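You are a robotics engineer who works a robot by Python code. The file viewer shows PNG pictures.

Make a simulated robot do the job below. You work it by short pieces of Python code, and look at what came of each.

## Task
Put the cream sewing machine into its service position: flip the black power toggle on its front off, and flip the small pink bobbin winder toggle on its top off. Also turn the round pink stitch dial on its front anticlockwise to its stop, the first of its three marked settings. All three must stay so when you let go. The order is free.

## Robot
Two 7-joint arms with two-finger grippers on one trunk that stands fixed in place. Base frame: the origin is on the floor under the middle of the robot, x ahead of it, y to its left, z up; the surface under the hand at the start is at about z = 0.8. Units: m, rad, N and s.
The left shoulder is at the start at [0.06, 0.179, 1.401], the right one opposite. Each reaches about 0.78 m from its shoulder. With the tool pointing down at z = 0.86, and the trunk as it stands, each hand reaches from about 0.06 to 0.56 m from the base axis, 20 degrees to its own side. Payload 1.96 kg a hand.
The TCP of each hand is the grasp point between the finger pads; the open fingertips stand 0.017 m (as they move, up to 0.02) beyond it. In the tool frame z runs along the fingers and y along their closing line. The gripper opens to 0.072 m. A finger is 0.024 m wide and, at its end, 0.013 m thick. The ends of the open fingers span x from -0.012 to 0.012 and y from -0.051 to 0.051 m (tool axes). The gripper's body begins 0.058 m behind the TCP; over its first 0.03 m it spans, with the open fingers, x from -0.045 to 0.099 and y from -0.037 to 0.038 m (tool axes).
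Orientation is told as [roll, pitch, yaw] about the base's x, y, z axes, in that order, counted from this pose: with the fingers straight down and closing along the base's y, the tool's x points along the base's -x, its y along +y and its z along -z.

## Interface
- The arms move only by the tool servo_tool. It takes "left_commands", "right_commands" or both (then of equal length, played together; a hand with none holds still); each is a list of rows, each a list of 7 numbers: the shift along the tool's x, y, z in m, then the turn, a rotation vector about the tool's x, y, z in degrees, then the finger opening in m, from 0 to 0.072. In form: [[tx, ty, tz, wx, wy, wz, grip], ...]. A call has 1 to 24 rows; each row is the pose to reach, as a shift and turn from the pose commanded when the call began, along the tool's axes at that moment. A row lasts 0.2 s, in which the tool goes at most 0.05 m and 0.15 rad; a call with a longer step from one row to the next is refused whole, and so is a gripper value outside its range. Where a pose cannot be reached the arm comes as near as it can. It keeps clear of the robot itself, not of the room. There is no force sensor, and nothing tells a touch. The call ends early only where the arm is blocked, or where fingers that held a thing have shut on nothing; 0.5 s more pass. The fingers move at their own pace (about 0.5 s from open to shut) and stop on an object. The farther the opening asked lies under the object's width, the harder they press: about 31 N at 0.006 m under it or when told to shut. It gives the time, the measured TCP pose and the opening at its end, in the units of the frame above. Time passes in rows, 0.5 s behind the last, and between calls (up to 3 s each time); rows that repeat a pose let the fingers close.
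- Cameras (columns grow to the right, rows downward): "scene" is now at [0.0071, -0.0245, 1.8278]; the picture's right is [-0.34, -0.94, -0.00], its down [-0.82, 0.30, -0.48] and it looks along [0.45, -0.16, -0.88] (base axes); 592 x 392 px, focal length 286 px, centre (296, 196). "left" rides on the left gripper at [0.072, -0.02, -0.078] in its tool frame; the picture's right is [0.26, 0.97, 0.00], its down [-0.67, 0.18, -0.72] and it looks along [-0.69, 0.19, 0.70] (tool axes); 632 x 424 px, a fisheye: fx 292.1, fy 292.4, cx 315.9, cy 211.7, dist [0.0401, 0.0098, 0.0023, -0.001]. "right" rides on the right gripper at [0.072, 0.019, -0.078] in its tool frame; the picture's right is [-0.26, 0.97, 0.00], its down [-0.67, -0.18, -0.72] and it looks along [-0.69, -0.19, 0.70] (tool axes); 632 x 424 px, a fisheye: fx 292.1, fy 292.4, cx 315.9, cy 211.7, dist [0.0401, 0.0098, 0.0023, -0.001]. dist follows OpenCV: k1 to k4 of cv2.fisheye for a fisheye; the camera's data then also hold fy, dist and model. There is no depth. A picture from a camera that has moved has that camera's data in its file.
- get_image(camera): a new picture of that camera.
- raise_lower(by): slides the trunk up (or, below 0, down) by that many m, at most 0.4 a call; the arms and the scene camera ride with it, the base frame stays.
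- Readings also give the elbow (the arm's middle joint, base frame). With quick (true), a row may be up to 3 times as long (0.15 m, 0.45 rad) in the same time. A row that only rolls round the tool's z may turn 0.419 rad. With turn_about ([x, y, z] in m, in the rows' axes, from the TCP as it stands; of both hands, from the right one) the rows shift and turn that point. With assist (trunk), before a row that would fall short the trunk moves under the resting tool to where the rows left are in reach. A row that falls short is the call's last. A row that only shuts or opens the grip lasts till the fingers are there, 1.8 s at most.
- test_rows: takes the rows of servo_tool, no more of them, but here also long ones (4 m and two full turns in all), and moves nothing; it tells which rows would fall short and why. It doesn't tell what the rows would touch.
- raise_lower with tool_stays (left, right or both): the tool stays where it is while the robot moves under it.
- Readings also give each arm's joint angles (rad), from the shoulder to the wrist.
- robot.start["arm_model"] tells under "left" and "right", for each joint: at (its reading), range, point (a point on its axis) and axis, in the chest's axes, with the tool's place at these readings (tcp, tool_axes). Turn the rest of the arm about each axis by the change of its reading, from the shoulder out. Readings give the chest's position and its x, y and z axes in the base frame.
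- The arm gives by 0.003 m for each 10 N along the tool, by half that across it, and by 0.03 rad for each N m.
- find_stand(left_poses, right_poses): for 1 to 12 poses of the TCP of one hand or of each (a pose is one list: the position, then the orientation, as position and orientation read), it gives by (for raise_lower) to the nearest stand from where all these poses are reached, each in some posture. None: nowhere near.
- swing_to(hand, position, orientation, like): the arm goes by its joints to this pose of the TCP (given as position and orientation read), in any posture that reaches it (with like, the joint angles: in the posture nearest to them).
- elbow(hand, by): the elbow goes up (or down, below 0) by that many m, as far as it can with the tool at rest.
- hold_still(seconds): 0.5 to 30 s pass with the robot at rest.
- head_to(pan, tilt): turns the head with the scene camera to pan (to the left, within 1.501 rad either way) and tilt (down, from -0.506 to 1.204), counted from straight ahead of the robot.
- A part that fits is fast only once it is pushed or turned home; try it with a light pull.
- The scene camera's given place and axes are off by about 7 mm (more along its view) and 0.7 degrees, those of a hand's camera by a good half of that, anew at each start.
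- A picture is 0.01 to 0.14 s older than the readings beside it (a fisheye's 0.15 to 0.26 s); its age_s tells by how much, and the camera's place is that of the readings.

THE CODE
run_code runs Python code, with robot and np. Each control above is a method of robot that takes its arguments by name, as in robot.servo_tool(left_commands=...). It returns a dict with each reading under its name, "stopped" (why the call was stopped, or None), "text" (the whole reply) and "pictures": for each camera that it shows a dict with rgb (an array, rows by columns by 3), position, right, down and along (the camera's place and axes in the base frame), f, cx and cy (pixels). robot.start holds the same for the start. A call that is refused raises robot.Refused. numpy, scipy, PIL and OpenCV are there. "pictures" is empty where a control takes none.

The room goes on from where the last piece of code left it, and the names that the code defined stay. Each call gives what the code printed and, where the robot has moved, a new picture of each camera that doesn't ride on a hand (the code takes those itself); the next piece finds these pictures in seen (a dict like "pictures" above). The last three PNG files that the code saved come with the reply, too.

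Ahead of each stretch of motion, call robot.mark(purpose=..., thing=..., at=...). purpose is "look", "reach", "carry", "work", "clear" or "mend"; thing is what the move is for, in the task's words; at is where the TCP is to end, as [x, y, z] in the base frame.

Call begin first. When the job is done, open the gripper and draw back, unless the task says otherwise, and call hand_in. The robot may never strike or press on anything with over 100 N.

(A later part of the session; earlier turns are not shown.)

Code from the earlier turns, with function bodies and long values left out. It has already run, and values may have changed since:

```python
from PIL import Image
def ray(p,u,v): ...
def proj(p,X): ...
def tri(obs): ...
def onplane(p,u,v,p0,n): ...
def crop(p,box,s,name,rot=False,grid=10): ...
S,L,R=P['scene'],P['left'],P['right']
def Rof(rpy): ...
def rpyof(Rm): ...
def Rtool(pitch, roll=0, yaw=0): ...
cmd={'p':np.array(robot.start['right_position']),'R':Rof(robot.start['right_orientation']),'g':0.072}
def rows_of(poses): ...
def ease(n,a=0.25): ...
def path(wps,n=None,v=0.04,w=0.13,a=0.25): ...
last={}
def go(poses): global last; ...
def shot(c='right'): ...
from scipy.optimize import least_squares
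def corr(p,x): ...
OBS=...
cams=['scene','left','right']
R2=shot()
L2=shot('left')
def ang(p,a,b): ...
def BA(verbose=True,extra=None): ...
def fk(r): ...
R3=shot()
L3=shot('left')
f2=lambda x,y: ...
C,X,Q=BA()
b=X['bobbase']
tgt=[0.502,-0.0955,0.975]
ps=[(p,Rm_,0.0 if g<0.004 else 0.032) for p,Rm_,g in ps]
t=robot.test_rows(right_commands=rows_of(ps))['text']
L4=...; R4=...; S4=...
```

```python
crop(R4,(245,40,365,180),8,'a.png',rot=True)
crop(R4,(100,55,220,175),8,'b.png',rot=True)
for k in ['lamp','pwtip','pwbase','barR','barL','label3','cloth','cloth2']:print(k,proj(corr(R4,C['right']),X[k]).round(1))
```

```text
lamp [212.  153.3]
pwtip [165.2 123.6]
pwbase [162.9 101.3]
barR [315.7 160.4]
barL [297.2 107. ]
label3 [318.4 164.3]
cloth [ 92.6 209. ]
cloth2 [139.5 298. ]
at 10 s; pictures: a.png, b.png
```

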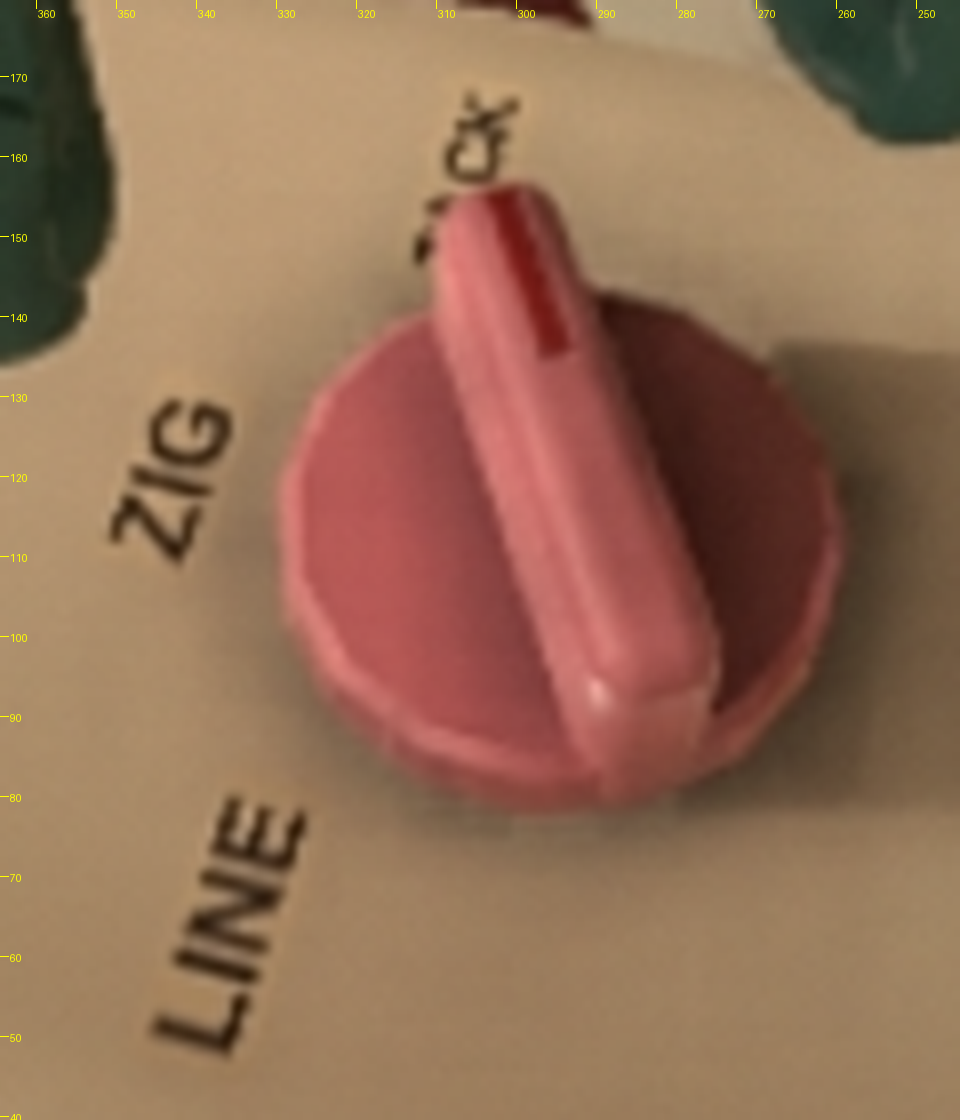

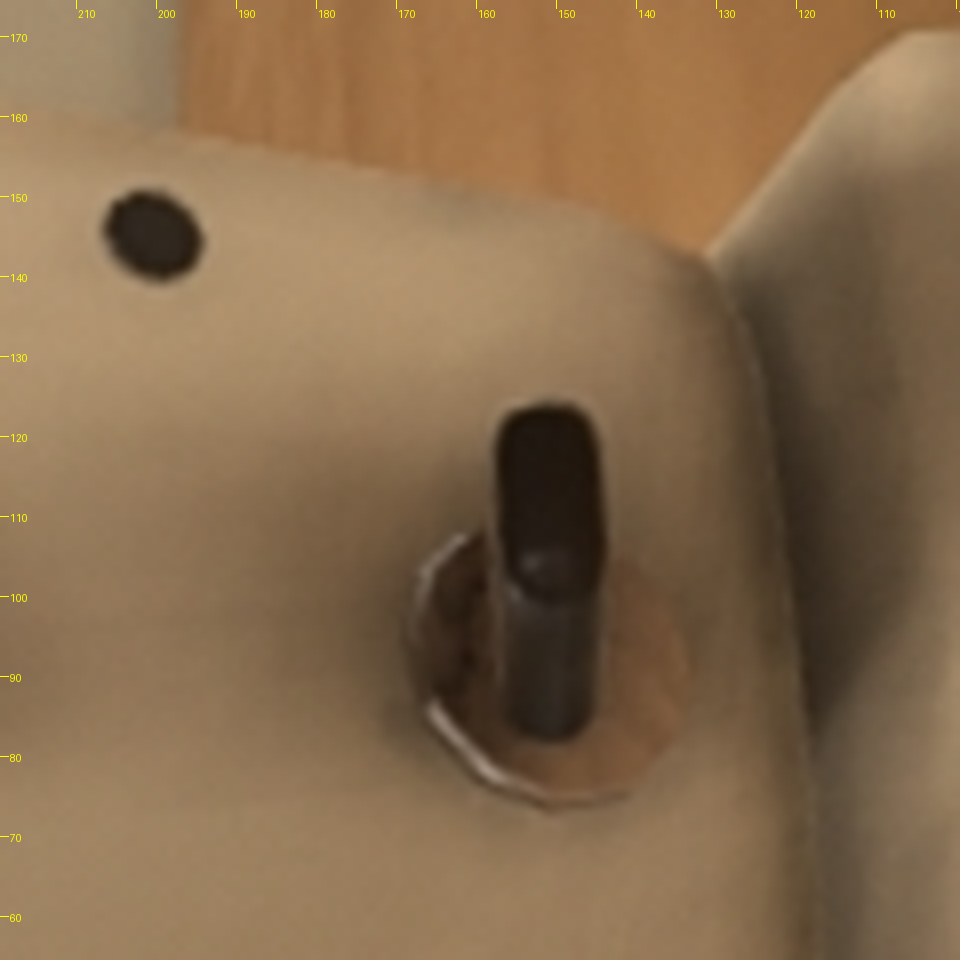

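```python
OBS['lamp']+= [(R4,200.3,145.2),(L4,184.5,129.2)]
OBS['pwtip']=[(L,203,116),(R,427,83),(R4,151,113)]
OBS['pwbase']+= [(R4,151,92.5)]
OBS['barR']=[(L,185,137),(R,436.5,103.5),(R4,302,154.5)]
OBS['barL']=[(L,203.5,134.3),(R,449.5,96),(R4,283,96)]
OBS['label3']+= [(R4,307,157),(L4,176,147.7),(S4,268.6,170.9)]
OBS['label2']=[(S,260.5,171.2),(S4,260.6,171.2),(R,449.5,118.5),(R4,342.5,120)]
OBS['label1']=[(S,253,175.4),(S4,253.2,175.5),(R,463,111.8),(R4,335.5,63.5)]
OBS['cloth']+= [(R4,*f2(1090,437))]
def extra(X):
    return np.array([(X['lamp'][0]-X['label3'][0])/0.0007,(X['label1'][2]-X['label3'][2])/0.0007,(X['label1'][0]+X['label3'][0]-2*X['label2'][0])/0.001,(X['cloth'][2]-X['cloth2'][2])/0.002])
C,X,Q=BA(extra=extra)
q=Q[id(R4)]
Rm=Rof(last['right_orientation']);tp=np.array(last['right_position'])
bx=(X['barR'][0]+X['barL'][0])/2
a,b=onplane(q,302,155.5,[bx,0,0],[1,0,0]),onplane(q,282.5,94.5,[bx,0,0],[1,0,0])
print('bar',a,b,(a+b)/2,np.degrees(np.arctan2(-(a-b)[1],(a-b)[2])))
rim=[(328.5,116),(323,131),(311,140.5),(288,143.5),(272,136),(261,122),(259.5,110),(264,96),(274,86),(296,83),(311,87),(324,99)]
for dx in [0.556,0.559,0.562,0.565]:
    pts=np.array([onplane(q,*uv,[dx,0,0],[1,0,0]) for uv in rim])[:,1:]
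    s=least_squares(lambda c:np.linalg.norm(pts-c[:2],axis=1)-c[2],[*pts.mean(0),.015]);print(dx,s.x.round(4),np.std(s.fun))
for uv in [(350,158),(276,197)]:print(uv,Rm.T@(onplane(q,*uv,tp+Rm@[0,0,.006],Rm[:,2])-tp))
```

```text
cost 25.64199208281569
scene [-0.4  1.8  6.8  1.4 -2.1 -5.8] [4.2 4.2 4.8 4.3 4.4 5.3]
left [ 0.2 -1.2 -1.8  4.1  1.   7.9] [2.  1.7 2.6 3.7 3.6 3.6]
right [ 3.1 -0.3  4.9 -1.8  5.3  0.6] [1.7 1.  2.  3.1 2.7 3. ]
  scene [-0.   0.   0.1  0.2 -0.  -0.2]
  left [ 0.2  0.2  0.1 -0.3  0.5  0.3]
  right [-0.4  0.4 -0.3 -0.3 -0.1  1.3]
  right [ 0.7  0.2 -0.2  0.2  0.5 -0.3]
  left [ 0.3 -0.3  0.1  0.5  0.6  0.4]
  scene [-0.   0.  -0.  -0.1 -0.1 -0. ]
  left [-0.4 -0.1 -0.3  0.2 -1.   0.1]
  right [-0.3 -2.1  0.6  0.   0.6 -0.6]
  right [ 1.   2.6 -1.3 -0.1 -0.6  0.3]
  right [-0.4 -1.1  1.5 -0.   0.2 -0.7]
lamp [ 0.5692 -0.1295  0.9216] [1.6 2.  1.8] [(0.1, 0.1), (0.1, -0.0), (-0.0, 0.1), (0.1, 0.1), (0.1, -0.1)]
pwtip [ 0.5469 -0.0992  0.9024] [1.8 2.  1.9] [(0.2, -0.0), (0.3, 0.4), (-0.2, 0.4)]
pwbase [ 0.5688 -0.0996  0.8922] [1.9 2.  2. ] [(-0.1, 0.1), (-0.0, 0.0), (0.0, 0.1), (-0.0, 0.1)]
barR [ 0.5493 -0.1089  0.9791] [1.6 1.9 1.6] [(-0.1, -0.0), (0.0, -0.0), (0.0, -0.0)]
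barL [ 0.5481 -0.0798  0.9636] [1.7 1.9 1.6] [(-0.0, 0.1), (0.4, 0.1), (-0.3, 0.3)]
label3 [ 0.5691 -0.1232  0.9849] [1.6 1.9 1.6] [(0.1, -0.1), (-0.0, -0.0), (-0.3, -0.1), (0.1, -0.4), (0.0, -0.0), (0.2, 0.0)]
bobtip [ 0.6107 -0.1142  1.0922] [1.9 1.9 1.8] [(-0.3, -0.2), (-0.2, 0.3), (-0.2, 0.1), (-0.3, -0.6), (0.3, 0.1), (0.0, 0.0)]
bobbase [ 0.599  -0.1137  1.0726] [1.7 1.9 1.7] [(0.2, 0.2), (0.1, 0.1), (-0.0, -0.1), (-0.2, 0.3), (0.2, -0.8), (-0.6, 0.6), (0.5, 0.1)]
green [0.5715 0.1527 0.9812] [2.7 2.3 3.1] [(-0.1, -0.1), (-0.0, -0.3), (0.1, 0.1)]
coin [ 0.4118 -0.0986  0.8061] [2.  2.1 3.9] [(0.0, -0.1), (0.1, 0.2), (-0.1, -0.2)]
cloth [ 0.5862 -0.2277  0.8018] [1.8 2.4 2.5] [(-0.1, -0.0), (0.2, -0.2), (-0.0, -0.5), (-0.0, 0.0)]
pin [ 0.6466 -0.0017  1.1235] [2.1 2.1 1.5] [(0.4, 0.4), (0.8, 0.6), (-0.6, 0.0), (0.6, 0.0), (-0.3, -0.4)]
tray [ 0.6093 -0.0694  1.0764] [2.  1.9 2.1] [(-0.1, -0.1), (0.1, -0.1), (-0.2, -0.5), (0.8, 0.8), (-0.6, -0.2)]
cloth2 [ 0.594  -0.4228  0.8024] [2.  3.  2.5] [(0.1, -0.3), (-0.0, -0.1), (0.3, 0.4), (-0.4, -0.2), (0.2, 0.1)]
label2 [ 0.5691 -0.0946  0.9975] [1.6 1.9 1.6] [(-0.1, 0.0), (-0.0, -0.0), (-0.5, -0.2), (0.3, -0.2)]
label1 [ 0.5691 -0.0657  0.9847] [1.7 1.9 1.6] [(-0.2, 0.2), (-0.2, 0.1), (-0.4, 0.1), (0.3, -0.0)]
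bar [ 0.54871896 -0.1091554   0.979104  ] [ 0.54871896 -0.07930094  0.96327718] [ 0.54871896 -0.09422817  0.97119059] 62.07047895934146
0.556 [-0.0917  0.9707  0.0167] 0.00024570070925307935
0.559 [-0.0933  0.9708  0.0171] 0.0002514870196360782
0.562 [-0.0948  0.971   0.0175] 0.0002572733300190484
0.565 [-0.0964  0.9712  0.0179] 0.0002630596404020155
(350, 158) [0.00833305 0.01974168 0.006     ]
(276, 197) [-0.00193912 -0.01043621  0.006     ]
at 10 s; pictures: none, as the robot has not moved
```

```python
TC=dict(R4);TC.update(position=np.array([0.072,0.019,-0.078]),right=np.array([-0.2605,0.9655,0]),down=np.array([-0.674,-0.182,-0.716]),along=np.array([-0.691,-0.1865,0.698]))
for nm,c in (('nom',np.zeros(6)),('fit',C['right'])):
    tc=corr(TC,c)
    print(nm,[onplane(tc,*uv,[0,0,.008],[0,0,1]).round(4) for uv in [(306.5,167),(316,197)]],[onplane(tc,*uv,[0,0,0],[0,1,0]).round(4) for uv in [(306.5,167),(316,197)]])
    def sym(a,b):
        o1,d1=ray(tc,*a);o2,d2=ray(tc,*b);m=np.array([1,-1,1]);o2=o2*m;d2=d2*m
        t=np.linalg.lstsq(np.c_[d1,-d2],o2-o1,rcond=None)[0];return (o1+t[0]*d1).round(4),round(np.linalg.norm(o1+t[0]*d1-o2-t[1]*d2),4)
    print(' pins',sym(f2(435,212),f2(854,174)))
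    print(' tips closed',sym((329,146.5),(288,156)))
    print(' tips 32',sym(f2(522,579),f2(765,523)))
    print(' tips open',sym((850/2,255/2),(412/2,357/2)))
crop(R4,(200,120,420,280),5,'a.png',rot=True)
```

```text
nom [array([ 0.0104, -0.0012,  0.008 ]), array([-0.005 , -0.0017,  0.008 ])] [array([0.0141, 0.    , 0.0029]), array([0.0015, 0.    , 0.0008])]
 pins (array([ 0.0151,  0.024 , -0.0553]), np.float64(0.0))
 tips closed (array([0.0128, 0.0081, 0.0146]), np.float64(0.0001))
 tips 32 (array([0.014 , 0.0242, 0.0152]), np.float64(0.0001))
 tips open (array([0.0135, 0.0444, 0.0134]), np.float64(0.0007))
fit [array([0.0086, 0.0022, 0.008 ]), array([-0.0062,  0.0017,  0.008 ])] [array([0.0017, 0.    , 0.0177]), array([-0.0128,  0.    ,  0.0154])]
 pins (array([ 0.0036,  0.027 , -0.0489]), np.float64(0.0001))
 tips closed (array([-0.    ,  0.0092,  0.0312]), np.float64(0.0001))
 tips 32 (array([0.0014, 0.0276, 0.032 ]), np.float64(0.0001))
 tips open (array([0.0006, 0.0509, 0.0304]), np.float64(0.0009))
at 10 s; pictures: a.png
```

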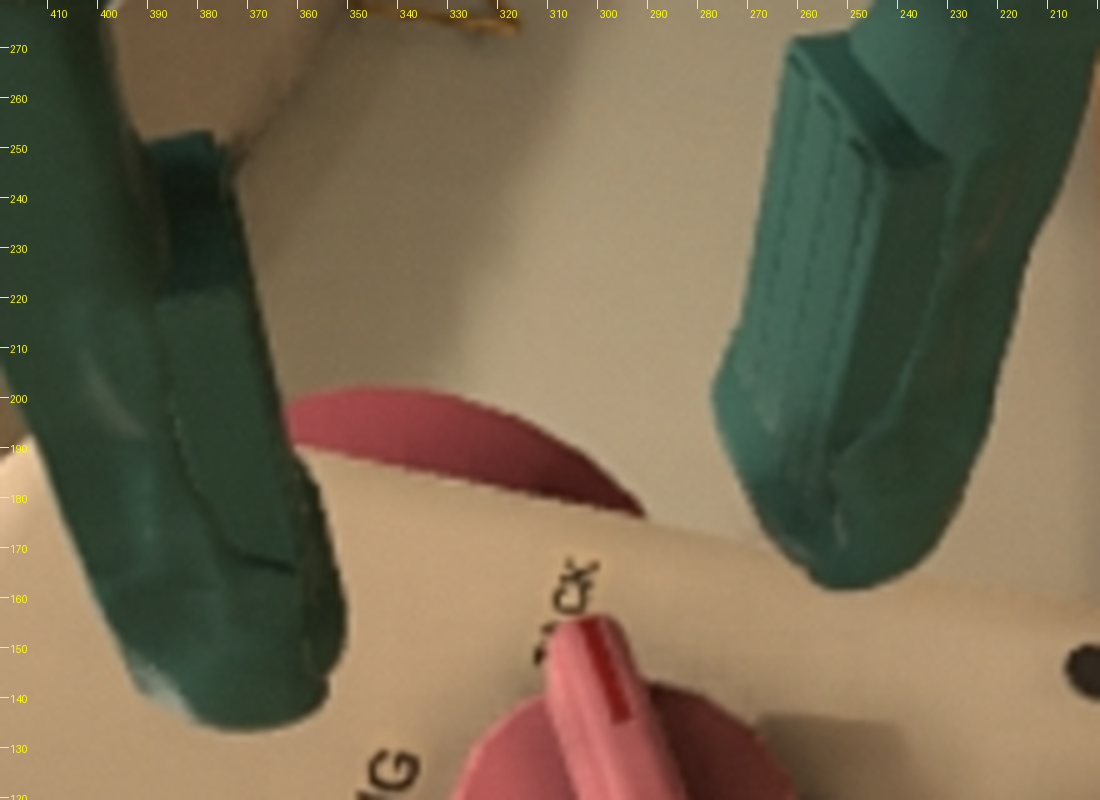

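```python
def fingres(c,ft):
    tc=corr(TC,c)
    return np.r_[(proj(tc,ft)-[425,127.5])/1.5,(proj(tc,ft*[1,-1,1])-[206,178.5])/1.5,(ft-[0.0085,0.0445,0.015])/[.002,.001,.0015]]
def BA(verbose=True,extra=extra):
    names=list(OBS);X0=np.concatenate([tri(OBS[k])[0] for k in names])
    pics=[]
    for k in names:
        for p,u,v in OBS[k]:
            if not any(p is q for q in pics):pics.append(p)
    npi=len(pics);o=18+6*npi
    sig=np.r_[[.005,.005,.008],[.010]*3,[.0025,.0025,.004],[.006]*3,[.0025,.0025,.004],[.006]*3,([.0013]*3+[.002]*3)*npi]
    def cp(x): return {id(p):corr(p,x[6*cams.index(p['cam']):6*cams.index(p['cam'])+6]+x[18+6*i:24+6*i]) for i,p in enumerate(pics)}
    def res(x):
        r=[x[:o]/sig,fingres(x[12:18],x[-3:])];Q=cp(x);XX={}
        for i,k in enumerate(names):
            X=x[o+3*i:o+3+3*i];XX[k]=X
            for p,u,v in OBS[k]:
                dist=np.linalg.norm(X-p['position'])
                r.append((proj(Q[id(p)],X)-[u,v])/np.hypot(0.4,0.0004*292/dist))
        if extra:r.append(extra(XX))
        return np.concatenate(r)
    s=least_squares(res,np.r_[np.zeros(o),X0,0.0085,0.0445,0.015],x_scale=0.001)
    sd=np.sqrt(np.diag(np.linalg.inv(s.jac.T@s.jac)))
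    C={c:s.x[6*j:6*j+6] for j,c in enumerate(cams)};X={k:s.x[o+3*i:o+3+3*i] for i,k in enumerate(names)};Q=cp(s.x)
    if verbose:
        print('cost',s.cost,'tip',s.x[-3:].round(4))
        for j,c in enumerate(cams):print(c,(C[c]*1e3).round(1),(sd[6*j:6*j+6]*1e3).round(1))
        for i,p in enumerate(pics):
            if p['cam']=='right':print(' ',p['cam'],(s.x[18+6*i:24+6*i]*1e3).round(1))
        for i,k in enumerate(names):print(k,X[k].round(4),(sd[o+3*i:o+3+3*i]*1e3).round(1),max(np.linalg.norm(proj(Q[id(p)],X[k])-[u,v]) for p,u,v in OBS[k]).round(1))
    return C,X,Q
C,X,Q=BA()
q=Q[id(R4)]
bx=(X['barR'][0]+X['barL'][0])/2
a,b=onplane(q,302,155.5,[bx,0,0],[1,0,0]),onplane(q,282.5,94.5,[bx,0,0],[1,0,0])
print('bar',a,b,(a+b)/2,np.degrees(np.arctan2(-(a-b)[1],(a-b)[2])))
print('cam in commanded tool frame',cmd['R'].T@(R4['position']-cmd['p']),fk(last)[0])
```

```text
cost 26.88720024585713 tip [0.0088 0.044  0.016 ]
scene [ 0.5  1.7  6.2  2.  -1.1 -4.3] [4.  4.1 4.5 4.2 4.2 4.8]
left [-1.  -1.2 -2.2  3.7 -0.1  8.9] [1.8 1.7 2.5 3.7 3.3 3.5]
right [ 0.7  0.6  6.  -1.7  4.8  1.5] [0.6 1.  1.5 3.1 2.7 2.9]
  right [-0.7  0.5 -0.9  0.   0.   1.5]
  right [ 1.5  0.3 -0.1  0.2  0.8 -0.4]
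  right [-0.2 -2.5  1.  -0.4  0.7 -0.6]
  right [ 1.2  2.4 -1.1  0.3 -0.7  0.2]
  right [-0.2 -1.5  1.9 -0.1  0.2 -0.7]
lamp [ 0.5702 -0.1319  0.9203] [1.4 1.1 1.4] 0.1
pwtip [ 0.5479 -0.1015  0.901 ] [1.5 1.1 1.5] 0.4
pwbase [ 0.57   -0.1019  0.8907] [1.6 1.1 1.6] 0.2
barR [ 0.5503 -0.1113  0.9781] [1.3 1.  1.3] 0.1
barL [ 0.5491 -0.0821  0.9625] [1.4 1.  1.3] 0.5
label3 [ 0.5701 -0.1256  0.984 ] [1.3 1.  1.3] 0.5
bobtip [ 0.6118 -0.1167  1.0917] [1.6 0.9 1.5] 0.7
bobbase [ 0.6    -0.1162  1.072 ] [1.4 0.9 1.5] 0.8
green [0.5727 0.151  0.9804] [2.2 1.9 2.6] 0.3
coin [ 0.4124 -0.1007  0.8046] [1.7 1.4 3.2] 0.2
cloth [ 0.5872 -0.2304  0.7998] [1.6 1.5 2.1] 0.5
pin [ 0.6478 -0.0041  1.123 ] [1.8 1.3 1.4] 0.9
tray [ 0.6104 -0.0719  1.0758] [1.7 1.  1.8] 1.0
cloth2 [ 0.5948 -0.4261  0.8007] [1.8 2.1 2.3] 0.4
label2 [ 0.5701 -0.0969  0.9967] [1.3 1.  1.3] 0.5
label1 [ 0.5701 -0.0679  0.9838] [1.4 1.  1.3] 0.4
bar [ 0.54967814 -0.1115704   0.97811404] [ 0.54967814 -0.08151545  0.96220565] [ 0.54967814 -0.09654292  0.97015984] 62.10725689101579
cam in commanded tool frame [ 0.07030742  0.02142398 -0.0767    ] [ 0.50153689 -0.09484063  0.97782309]
at 10 s; pictures: none, as the robot has not moved
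```

```python
tgt=[0.541,-0.0965,0.9695]
robot.mark(purpose='reach',thing='pink stitch dial',at=tgt)
ps=path([([0.52,-0.0963,0.9705],Rtool(90,61.5),0.022),(tgt,Rtool(90,62),0.022)],n=5,a=0.35)
ps=[(p,Rm_,0.022) for p,Rm_,g in ps]
go(ps)
R5=shot();L5=shot('left');R5['cam']='right';L5['cam']='left'
Image.fromarray(R5['rgb']).resize((1264,848),Image.BICUBIC).rotate(180).save('a.png')
crop(R5,(220,80,400,250),6,'b.png',rot=True)
crop(L5,(160,100,230,170),12,'c.png',rot=True)
for k in ['lamp','pwtip','pwbase','barR','barL','label1','label2']:print(k,proj(corr(R5,C['right']),X[k]).round(1))
```

```text
t 11.2 pos [0.5409, -0.0979, 0.9715] err mm [-0.1 -1.4  2. ] rot err [-0.25 -0.16  0.19] grip 0.0221 q [-0.18, 1.901, 0.089, 1.171, 0.147, -1.52, 0.984] chest [0.0028, -0.0001, 1.4005]
lamp [194.8 190.2]
pwtip [128.2 163.7]
pwbase [130.5 131.6]
barR [318.5 207.6]
barL [293.2 141.9]
label1 [359.5  92.3]
label2 [366.7 159.4]
at 11 s; pictures: scene, a.png, b.png, c.png
```

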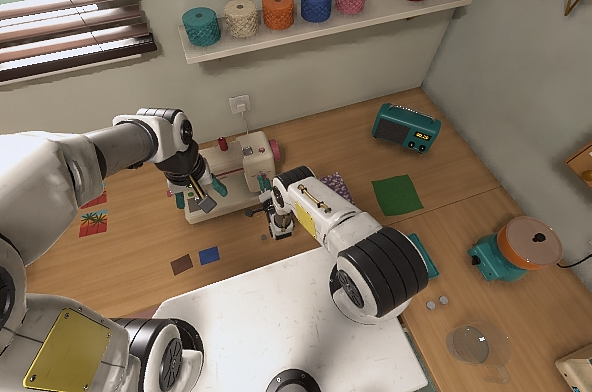

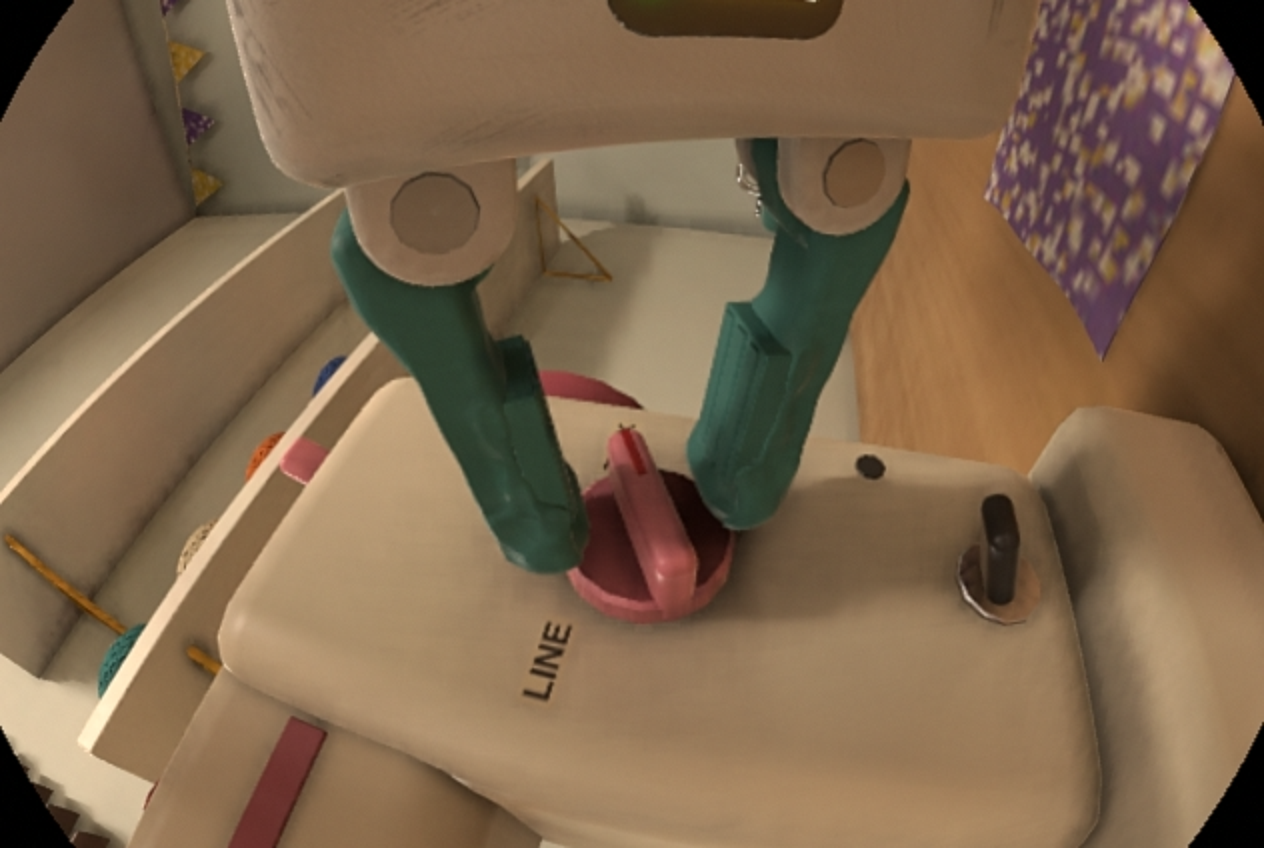

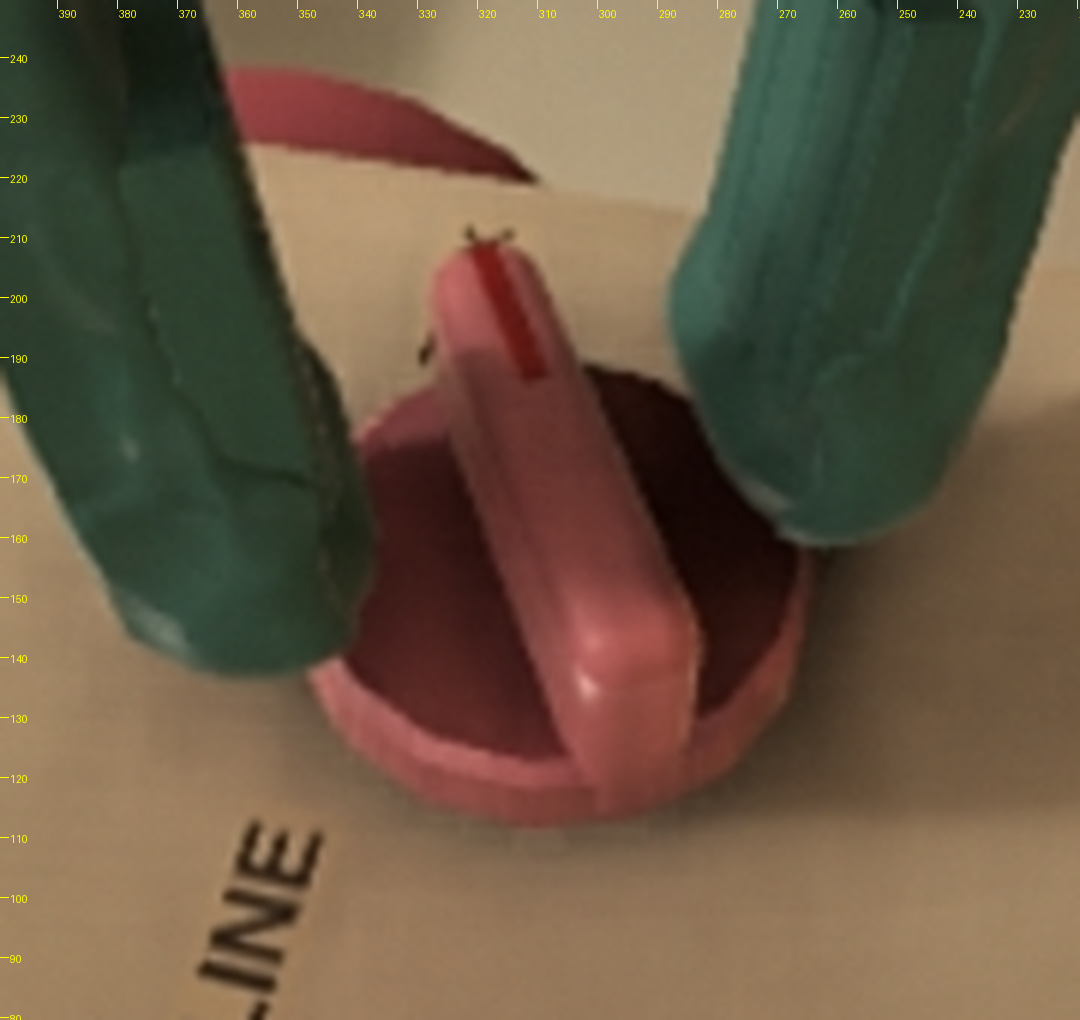

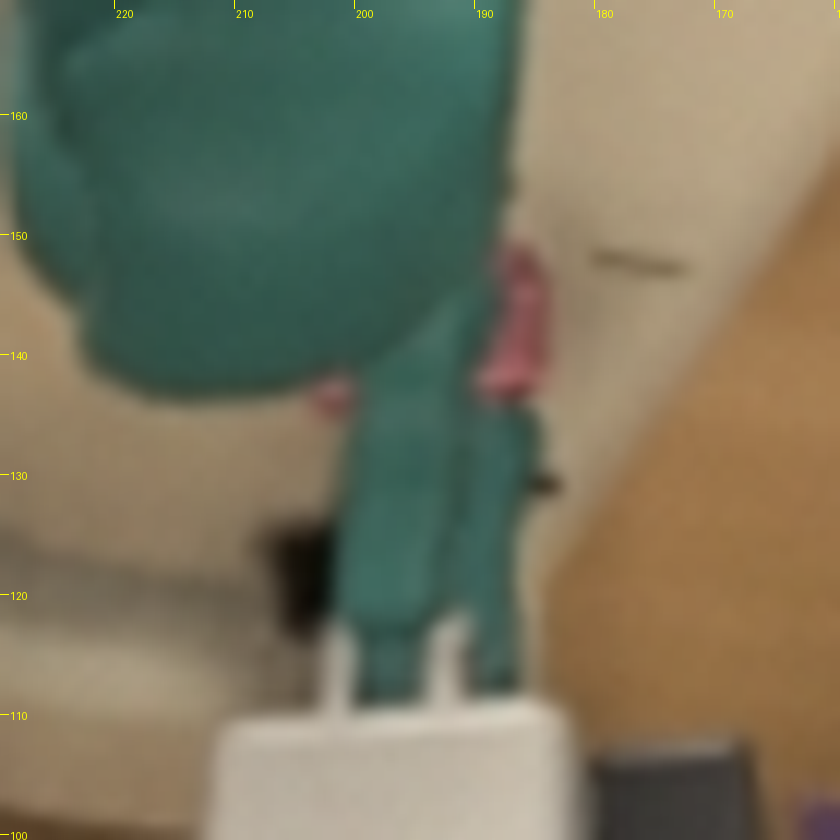

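```python
OBS['lamp']+=[(R5,*f2(870.5,466.5))]
OBS['pwtip']+=[(R5,*f2(1001,519))]
OBS['pwbase']+=[(R5,*f2(999,582))]
OBS['barR']+=[(R5,318.5,207.5)]
OBS['barL']+=[(R5,294,141)]
OBS['label1']+=[(R5,357.3,93)]
OBS['cloth']+=[(R5,*f2(1103,359))]
C,X,Q=BA()
q=Q[id(R5)];tc=corr(TC,C['right'])
def intool(q,P_):
    A=np.array([q['right'],q['down'],q['along']]);B=np.array([tc['right'],tc['down'],tc['along']]).T
    return tc['position']+B@A@(P_-q['position'])
ctr=(X['barR']+X['barL'])/2
print('bar front centre in tool',intool(q,ctr),intool(q,X['barR']),intool(q,X['barL']))
rim=[(339,178),(328,186),(300,189.5),(286,184),(264.5,152),(268,138),(278,127),(312,119.5),(328,123),(342,133)]
for dx in [0.559,0.561,0.563,0.565]:
    pts=np.array([onplane(q,*uv,[dx,0,0],[1,0,0]) for uv in rim])[:,1:]
    s=least_squares(lambda c:np.linalg.norm(pts-c[:2],axis=1)-c[2],[*pts.mean(0),.015]);print(dx,s.x.round(4),np.std(s.fun))
```

```text
cost 29.81290498867347 tip [0.0088 0.0441 0.0159]
scene [ 0.5  1.5  5.8  1.7 -1.1 -3.6] [4.  4.1 4.5 4.2 4.2 4.7]
left [-0.9 -0.9 -2.4  3.8 -0.4  9.5] [1.8 1.7 2.5 3.6 3.3 3.4]
right [ 0.7  0.8  5.7 -0.9  4.5  2. ] [0.6 0.9 1.4 2.9 2.7 2.9]
  right [-0.8  0.5 -0.8 -0.  -0.   1.6]
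  right [ 1.6  0.2  0.3 -0.3  1.1 -1.6]
  right [ 0.1  0.2 -0.9  0.7 -0.1  1.4]
  right [-0.3 -2.4  1.1 -0.4  0.7 -0.7]
  right [ 1.2  2.5 -1.   0.3 -0.8  0.1]
  right [-0.3 -1.5  2.  -0.2  0.2 -0.8]
lamp [ 0.5701 -0.1319  0.9205] [1.2 1.  1.1] 0.2
pwtip [ 0.5478 -0.1015  0.9013] [1.3 1.1 1.3] 0.5
pwbase [ 0.5698 -0.1019  0.8908] [1.4 1.1 1.3] 0.2
barR [ 0.5502 -0.1113  0.9781] [1.2 1.  1. ] 0.2
barL [ 0.5492 -0.082   0.9626] [1.2 1.  1. ] 0.8
label3 [ 0.57   -0.1256  0.984 ] [1.1 1.  1.1] 0.5
bobtip [ 0.6117 -0.1168  1.0918] [1.5 0.9 1.4] 0.7
bobbase [ 0.5999 -0.1163  1.0722] [1.3 0.9 1.3] 0.8
green [0.5728 0.151  0.9807] [2.1 1.8 2.4] 0.3
coin [ 0.4122 -0.1005  0.8048] [1.6 1.3 3. ] 0.2
cloth [ 0.5865 -0.2303  0.8005] [1.4 1.4 1.8] 0.5
pin [ 0.6476 -0.0043  1.1234] [1.8 1.3 1.3] 0.9
tray [ 0.6103 -0.0719  1.076 ] [1.7 1.  1.7] 1.0
cloth2 [ 0.5942 -0.4259  0.8011] [1.6 2.  2.1] 0.4
label2 [ 0.5701 -0.097   0.9967] [1.1 1.  1.1] 0.5
label1 [ 0.5703 -0.068   0.9836] [1.2 1.  1. ] 0.8
bar front centre in tool [ 0.00182173 -0.00197774  0.00978644] [-0.01479233 -0.00199956  0.01028423] [ 0.0184358  -0.00195592  0.00928866]
0.559 [-0.094   0.9696  0.0169] 0.00023929502988400024
0.561 [-0.0954  0.9699  0.0172] 0.0002443947881294907
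0.563 [-0.0967  0.9702  0.0176] 0.00024949454637499885
0.565 [-0.0981  0.9704  0.018 ] 0.0002545943046205032
at 11 s; pictures: none, as the robot has not moved
```

```python
tgt=[0.5425,-0.0962,0.968]
robot.mark(purpose='reach',thing='pink stitch dial',at=tgt)
go([(tgt,Rtool(90,62),0.0),(tgt,Rtool(90,62),0.0)])
R6=shot();R6['cam']='right'
crop(R6,(110,60,410,250),4,'b.png',rot=True)
for k in ['lamp','pwtip','pwbase','barR','barL','label1','label2']:print(k,proj(corr(R6,C['right']),X[k]).round(1))
```

```text
t 12.0 pos [0.5421, -0.0955, 0.9703] err mm [-0.4  0.7  2.3] rot err [-0.3  -0.21  0.33] grip 0.0082 q [-0.182, 1.909, 0.091, 1.154, 0.147, -1.51, 0.981] chest [0.0027, 0.0, 1.4005]
lamp [200.6 192.3]
pwtip [135.8 166.1]
pwbase [136.8 133.9]
barR [324.2 210.5]
barL [300.8 145.3]
label1 [364.7  96.8]
label2 [371.5 162.9]
at 12 s; pictures: scene, b.png
```

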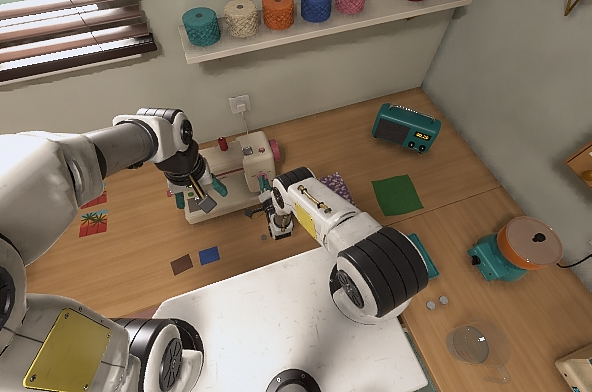

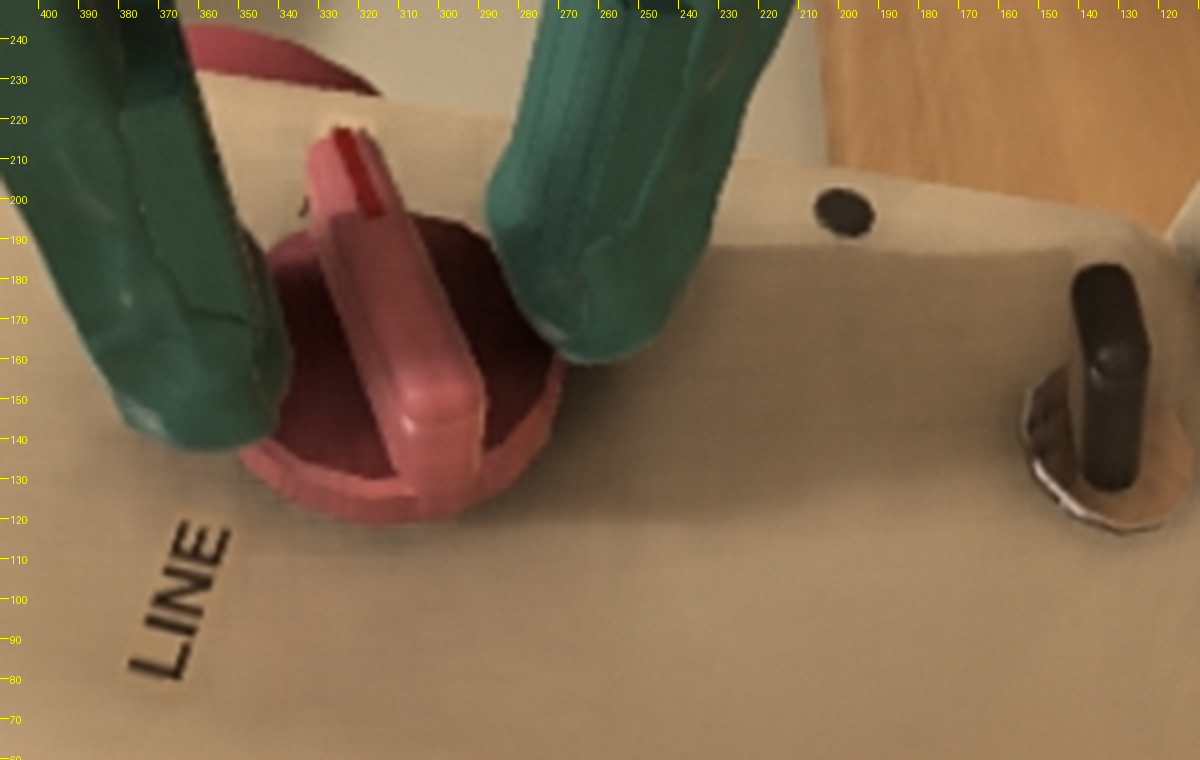

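```python
R6b=shot();R6b['cam']='right';print(R6['age_s'],R6b['age_s'])
crop(R6b,(110,60,410,250),4,'b.png',rot=True)
turn=[(cmd['p'].copy(),Rtool(90,62-126*u),0.0) for u in ease(13,0.3)]
print(np.round(rows_of(turn),3)[:,5],robot.test_rows(right_commands=rows_of(turn))['text'])
```

```text
0.252 0.252
[  -1.798   -7.147  -16.046  -28.475  -42.321  -56.167  -70.013  -83.859
  -97.705 -110.093 -118.946 -124.248 -126.   ] every row is in reach
at 12 s; pictures: scene, b.png
```

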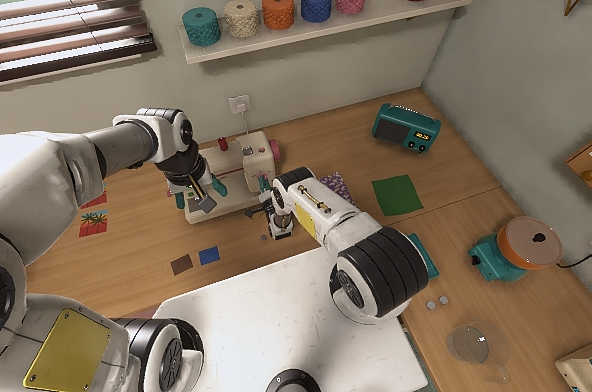

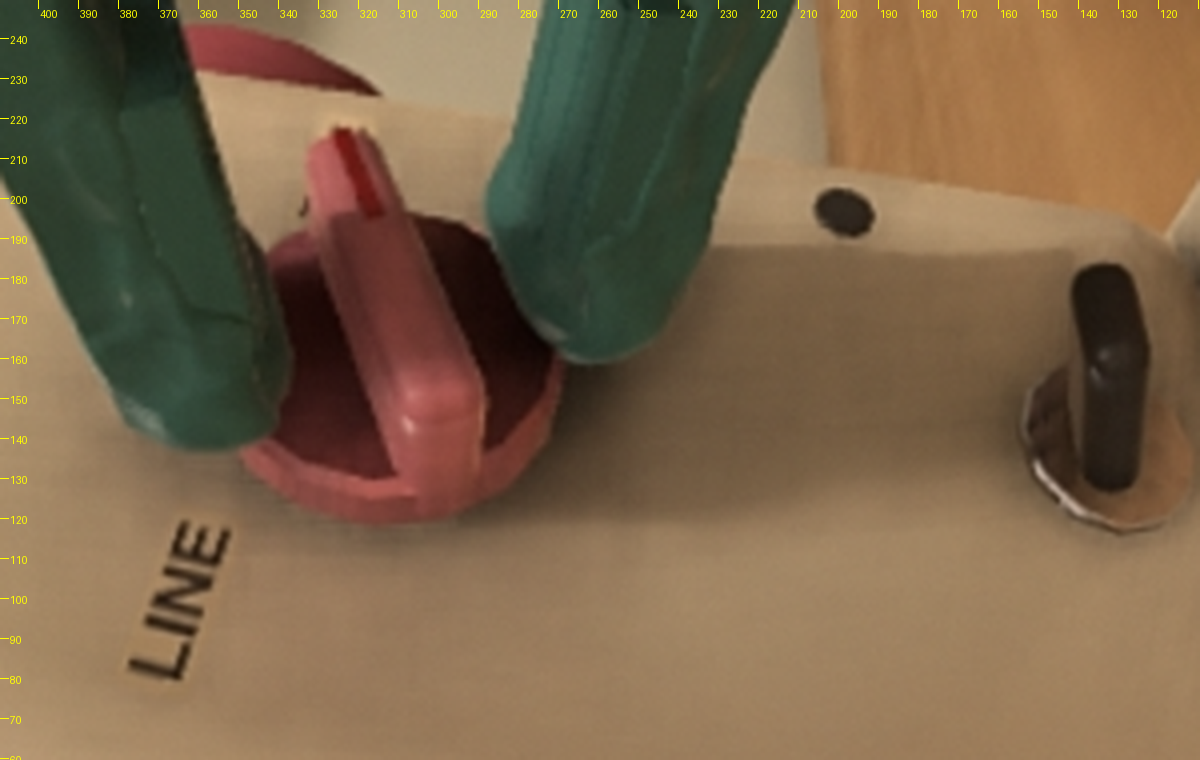

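```python
robot.mark(purpose='work',thing='pink stitch dial',at=[float(x) for x in cmd['p']])
go(turn)
R7=shot();L7=shot('left');R7['cam']='right';L7['cam']='left'
Image.fromarray(R7['rgb']).resize((1264,848),Image.BICUBIC).rotate(180).save('a.png')
crop(R7,(220,80,400,250),6,'b.png',rot=True)
crop(L7,(160,100,230,170),12,'c.png',rot=True)
for k in ['lamp','pwtip','pwbase','label1','label2','label3']:print(k,proj(corr(R7,C['right']),X[k]).round(1))
```

```text
t 15.0 pos [0.5425, -0.0942, 0.9702] err mm [0.  2.  2.2] rot err [0.59 0.2  0.22] grip 0.0082 q [-0.499, 1.93, -0.223, 1.152, 0.567, -1.414, -0.96] chest [0.002, -0.0006, 1.4017]
lamp [353.1  -2.5]
pwtip [476.9  54.7]
pwbase [471.8  20.3]
label1 [330.  200.1]
label2 [267.7 180.2]
label3 [236.9 123.6]
at 15 s; pictures: scene, a.png, b.png, c.png
```

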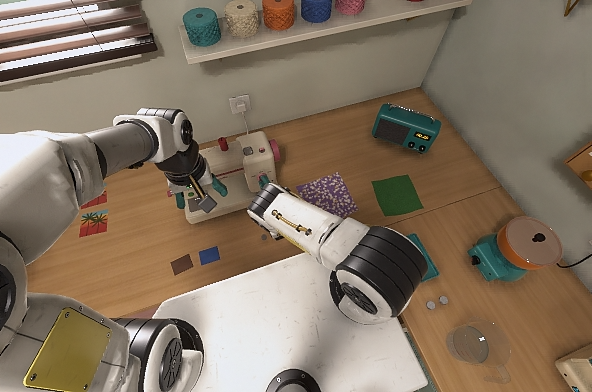

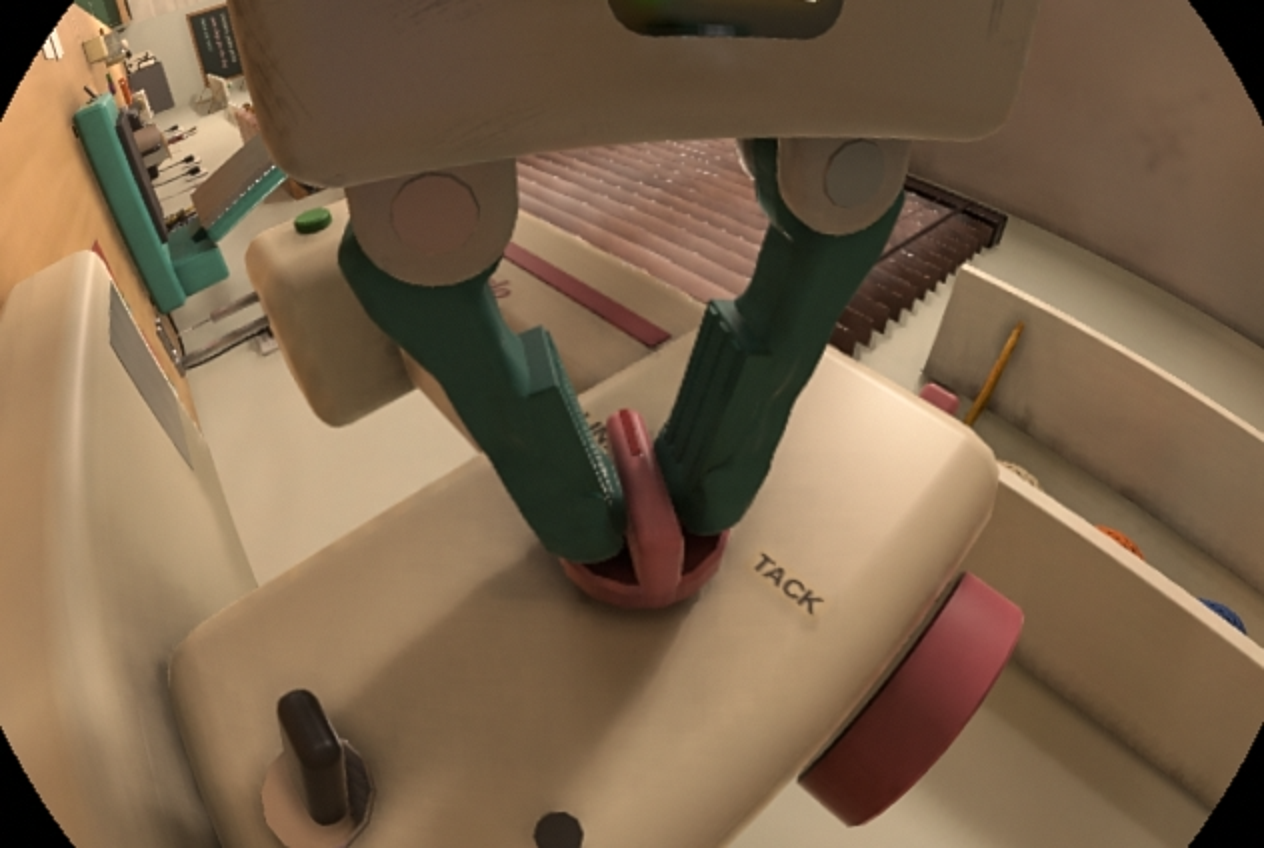

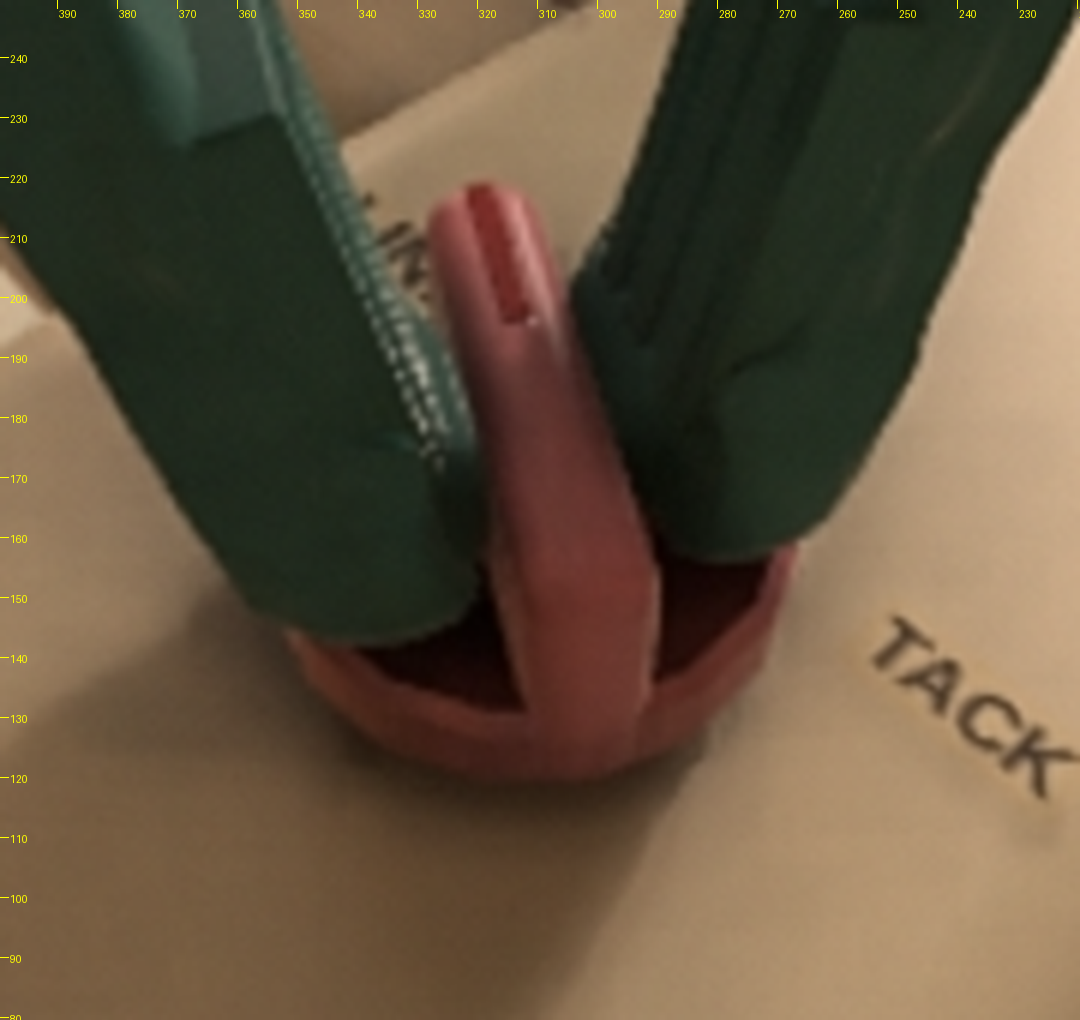

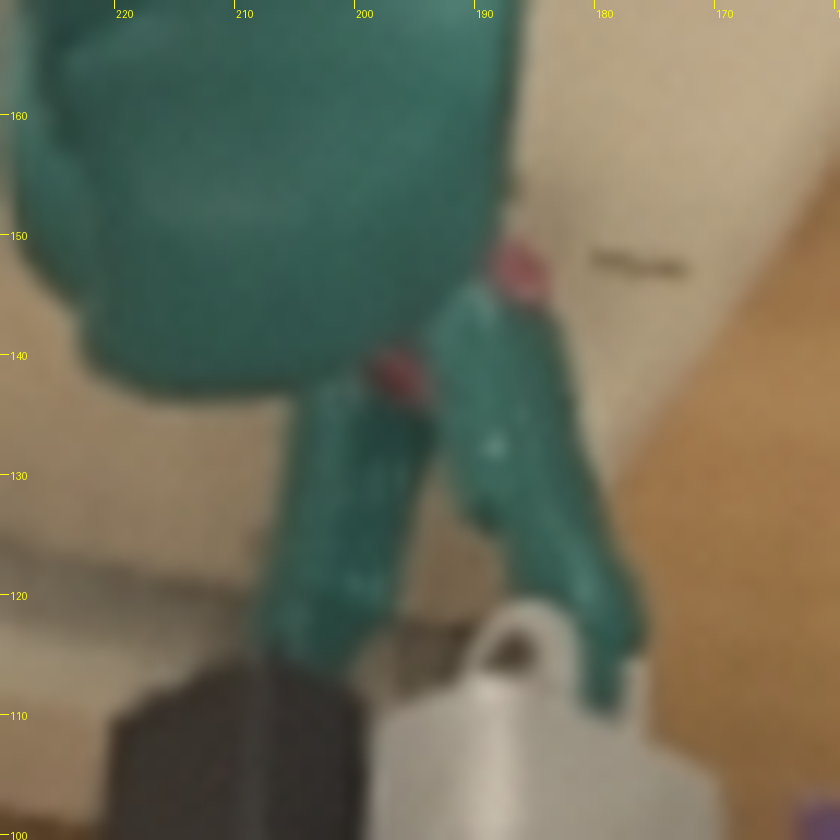

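```python
def locate(p,obs):
    c=C[p['cam']]
    def res(x): 
        q=corr(p,c+x);return np.r_[x/([.003]*3+[.02]*3),np.concatenate([(proj(q,X[k])-uv)/0.7 for k,uv in obs.items()])]
    s=least_squares(res,np.zeros(6),x_scale=.001);print('loc',(s.x*1e3).round(1),s.fun[6:].round(1));return corr(p,c+s.x)
q=locate(R7,{'lamp':f2(558,833),'pwtip':f2(308,728),'pwbase':f2(315,793),'label3':f2(788,584),'green':f2(313,219)})
print('hand roll in picture',np.degrees(np.arctan2(*(lambda v:(v[2],v[1]))(np.array([q['right'],q['down'],q['along']]).T@np.array([tc['right'],tc['down'],tc['along']])@[0,1,0]))))
bx=0.5492
a,a2,b=[onplane(q,*uv,[bx,0,0],[1,0,0]) for uv in [(320,218.5),(313.7,195.7),(302.5,150)]]
angf=lambda v:np.degrees(np.arctan2(-v[1],v[2]))
print(a,b,angf(a-b),angf(a-a2),angf(a-ctr),'labels',angf(X['label1']-ctr),angf(X['label3']-ctr))
q5=Q[id(R5)]
a,a2,b=[onplane(q5,*uv,[bx,0,0],[1,0,0]) for uv in [(318.7,209),(310.3,186.3),(294,141)]]
print('before',angf(a-b),angf(a-a2),angf(a-ctr))
acc=np.mean([shot()['rgb'].astype(float) for i in range(3)],0)
crop({'rgb':np.clip((acc/255)**0.6*290,0,255).astype(np.uint8)},(260,110,360,230),9,'a.png',rot=True)
```

```text
loc [  1.   -3.5  -1.1  -5.3 -20.3  15. ] [-0.4 -2.6  0.4  3.1 -2.  -3.1  2.9  1.5 -1.6  1.4]
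hand roll in picture -62.09610778159863
[ 0.5492     -0.08279158  0.97967273] [ 0.5492     -0.1112978   0.96148005] -57.45395293892851 -58.247993409266634 -56.092681123143294 labels -65.1542772380788 64.75878649393798
before 62.36389696693992 62.08292659684648 62.02175791196508
at 15 s; pictures: a.png
```

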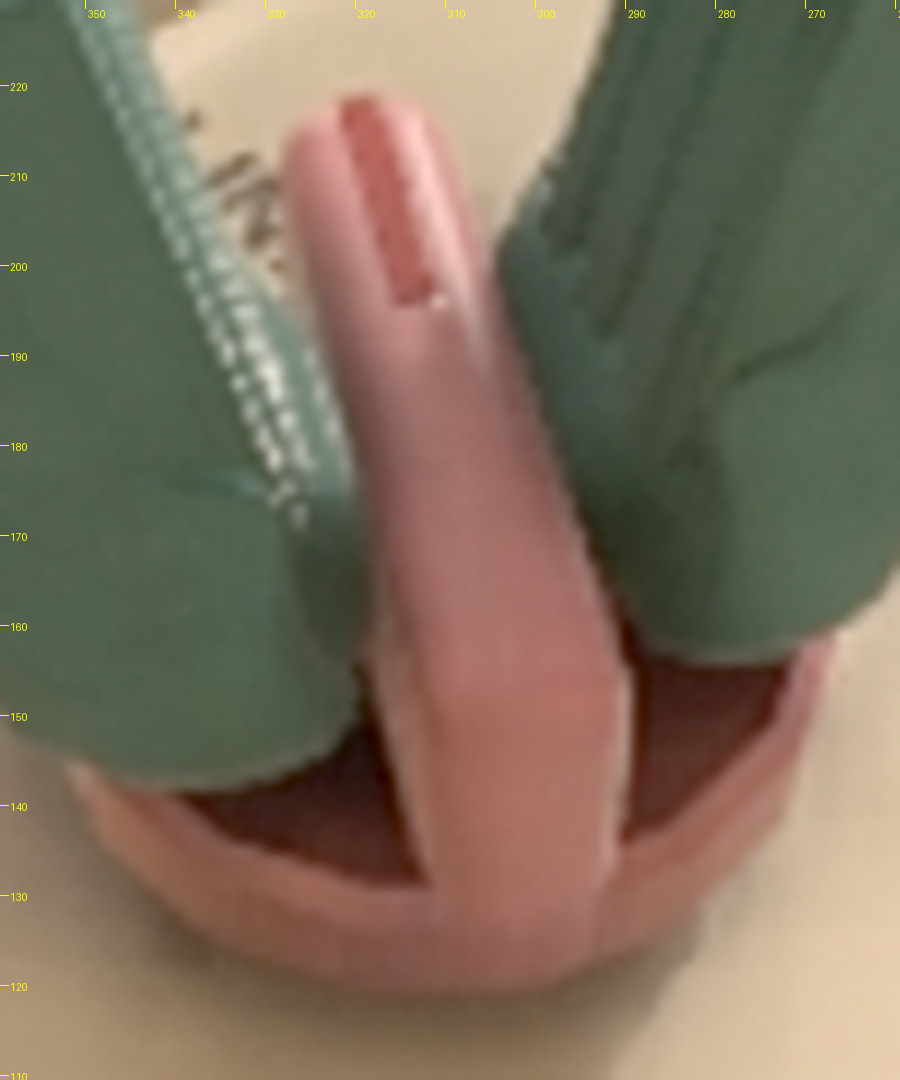

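```python
robot.mark(purpose='work',thing='pink stitch dial',at=[float(x) for x in cmd['p']])
go([(cmd['p'].copy(),Rtool(90,a_),0.0) for a_ in (-67.5,-70.3,-71.6,-72)])
R8=shot();R8['cam']='right'
Image.fromarray(R8['rgb']).resize((1264,848),Image.BICUBIC).rotate(180).save('b.png')
acc=np.mean([shot()['rgb'].astype(float) for i in range(3)],0)
crop({'rgb':np.clip((acc/255)**0.6*290,0,255).astype(np.uint8)},(260,110,360,230),9,'a.png',rot=True)
for k in ['lamp','pwtip','pwbase','label1','label2','label3','green']:print(k,proj(corr(R8,C['right']),X[k]).round(1))
```

```text
t 16.2 pos [0.5422, -0.0945, 0.9699] err mm [-0.3  1.7  1.9] rot err [ 0.56 -0.23 -0.01] grip 0.0104 q [-0.494, 1.93, -0.216, 1.147, 0.565, -1.419, -1.107] chest [0.0011, 0.0002, 1.4003]
lamp [379.1   8.6]
pwtip [489.1  81.2]
pwbase [484.8  47. ]
label1 [323.4 201.4]
label2 [265.  175.3]
label3 [243.6 115.3]
green [438.2 325.3]
at 16 s; pictures: scene, b.png, a.png
```

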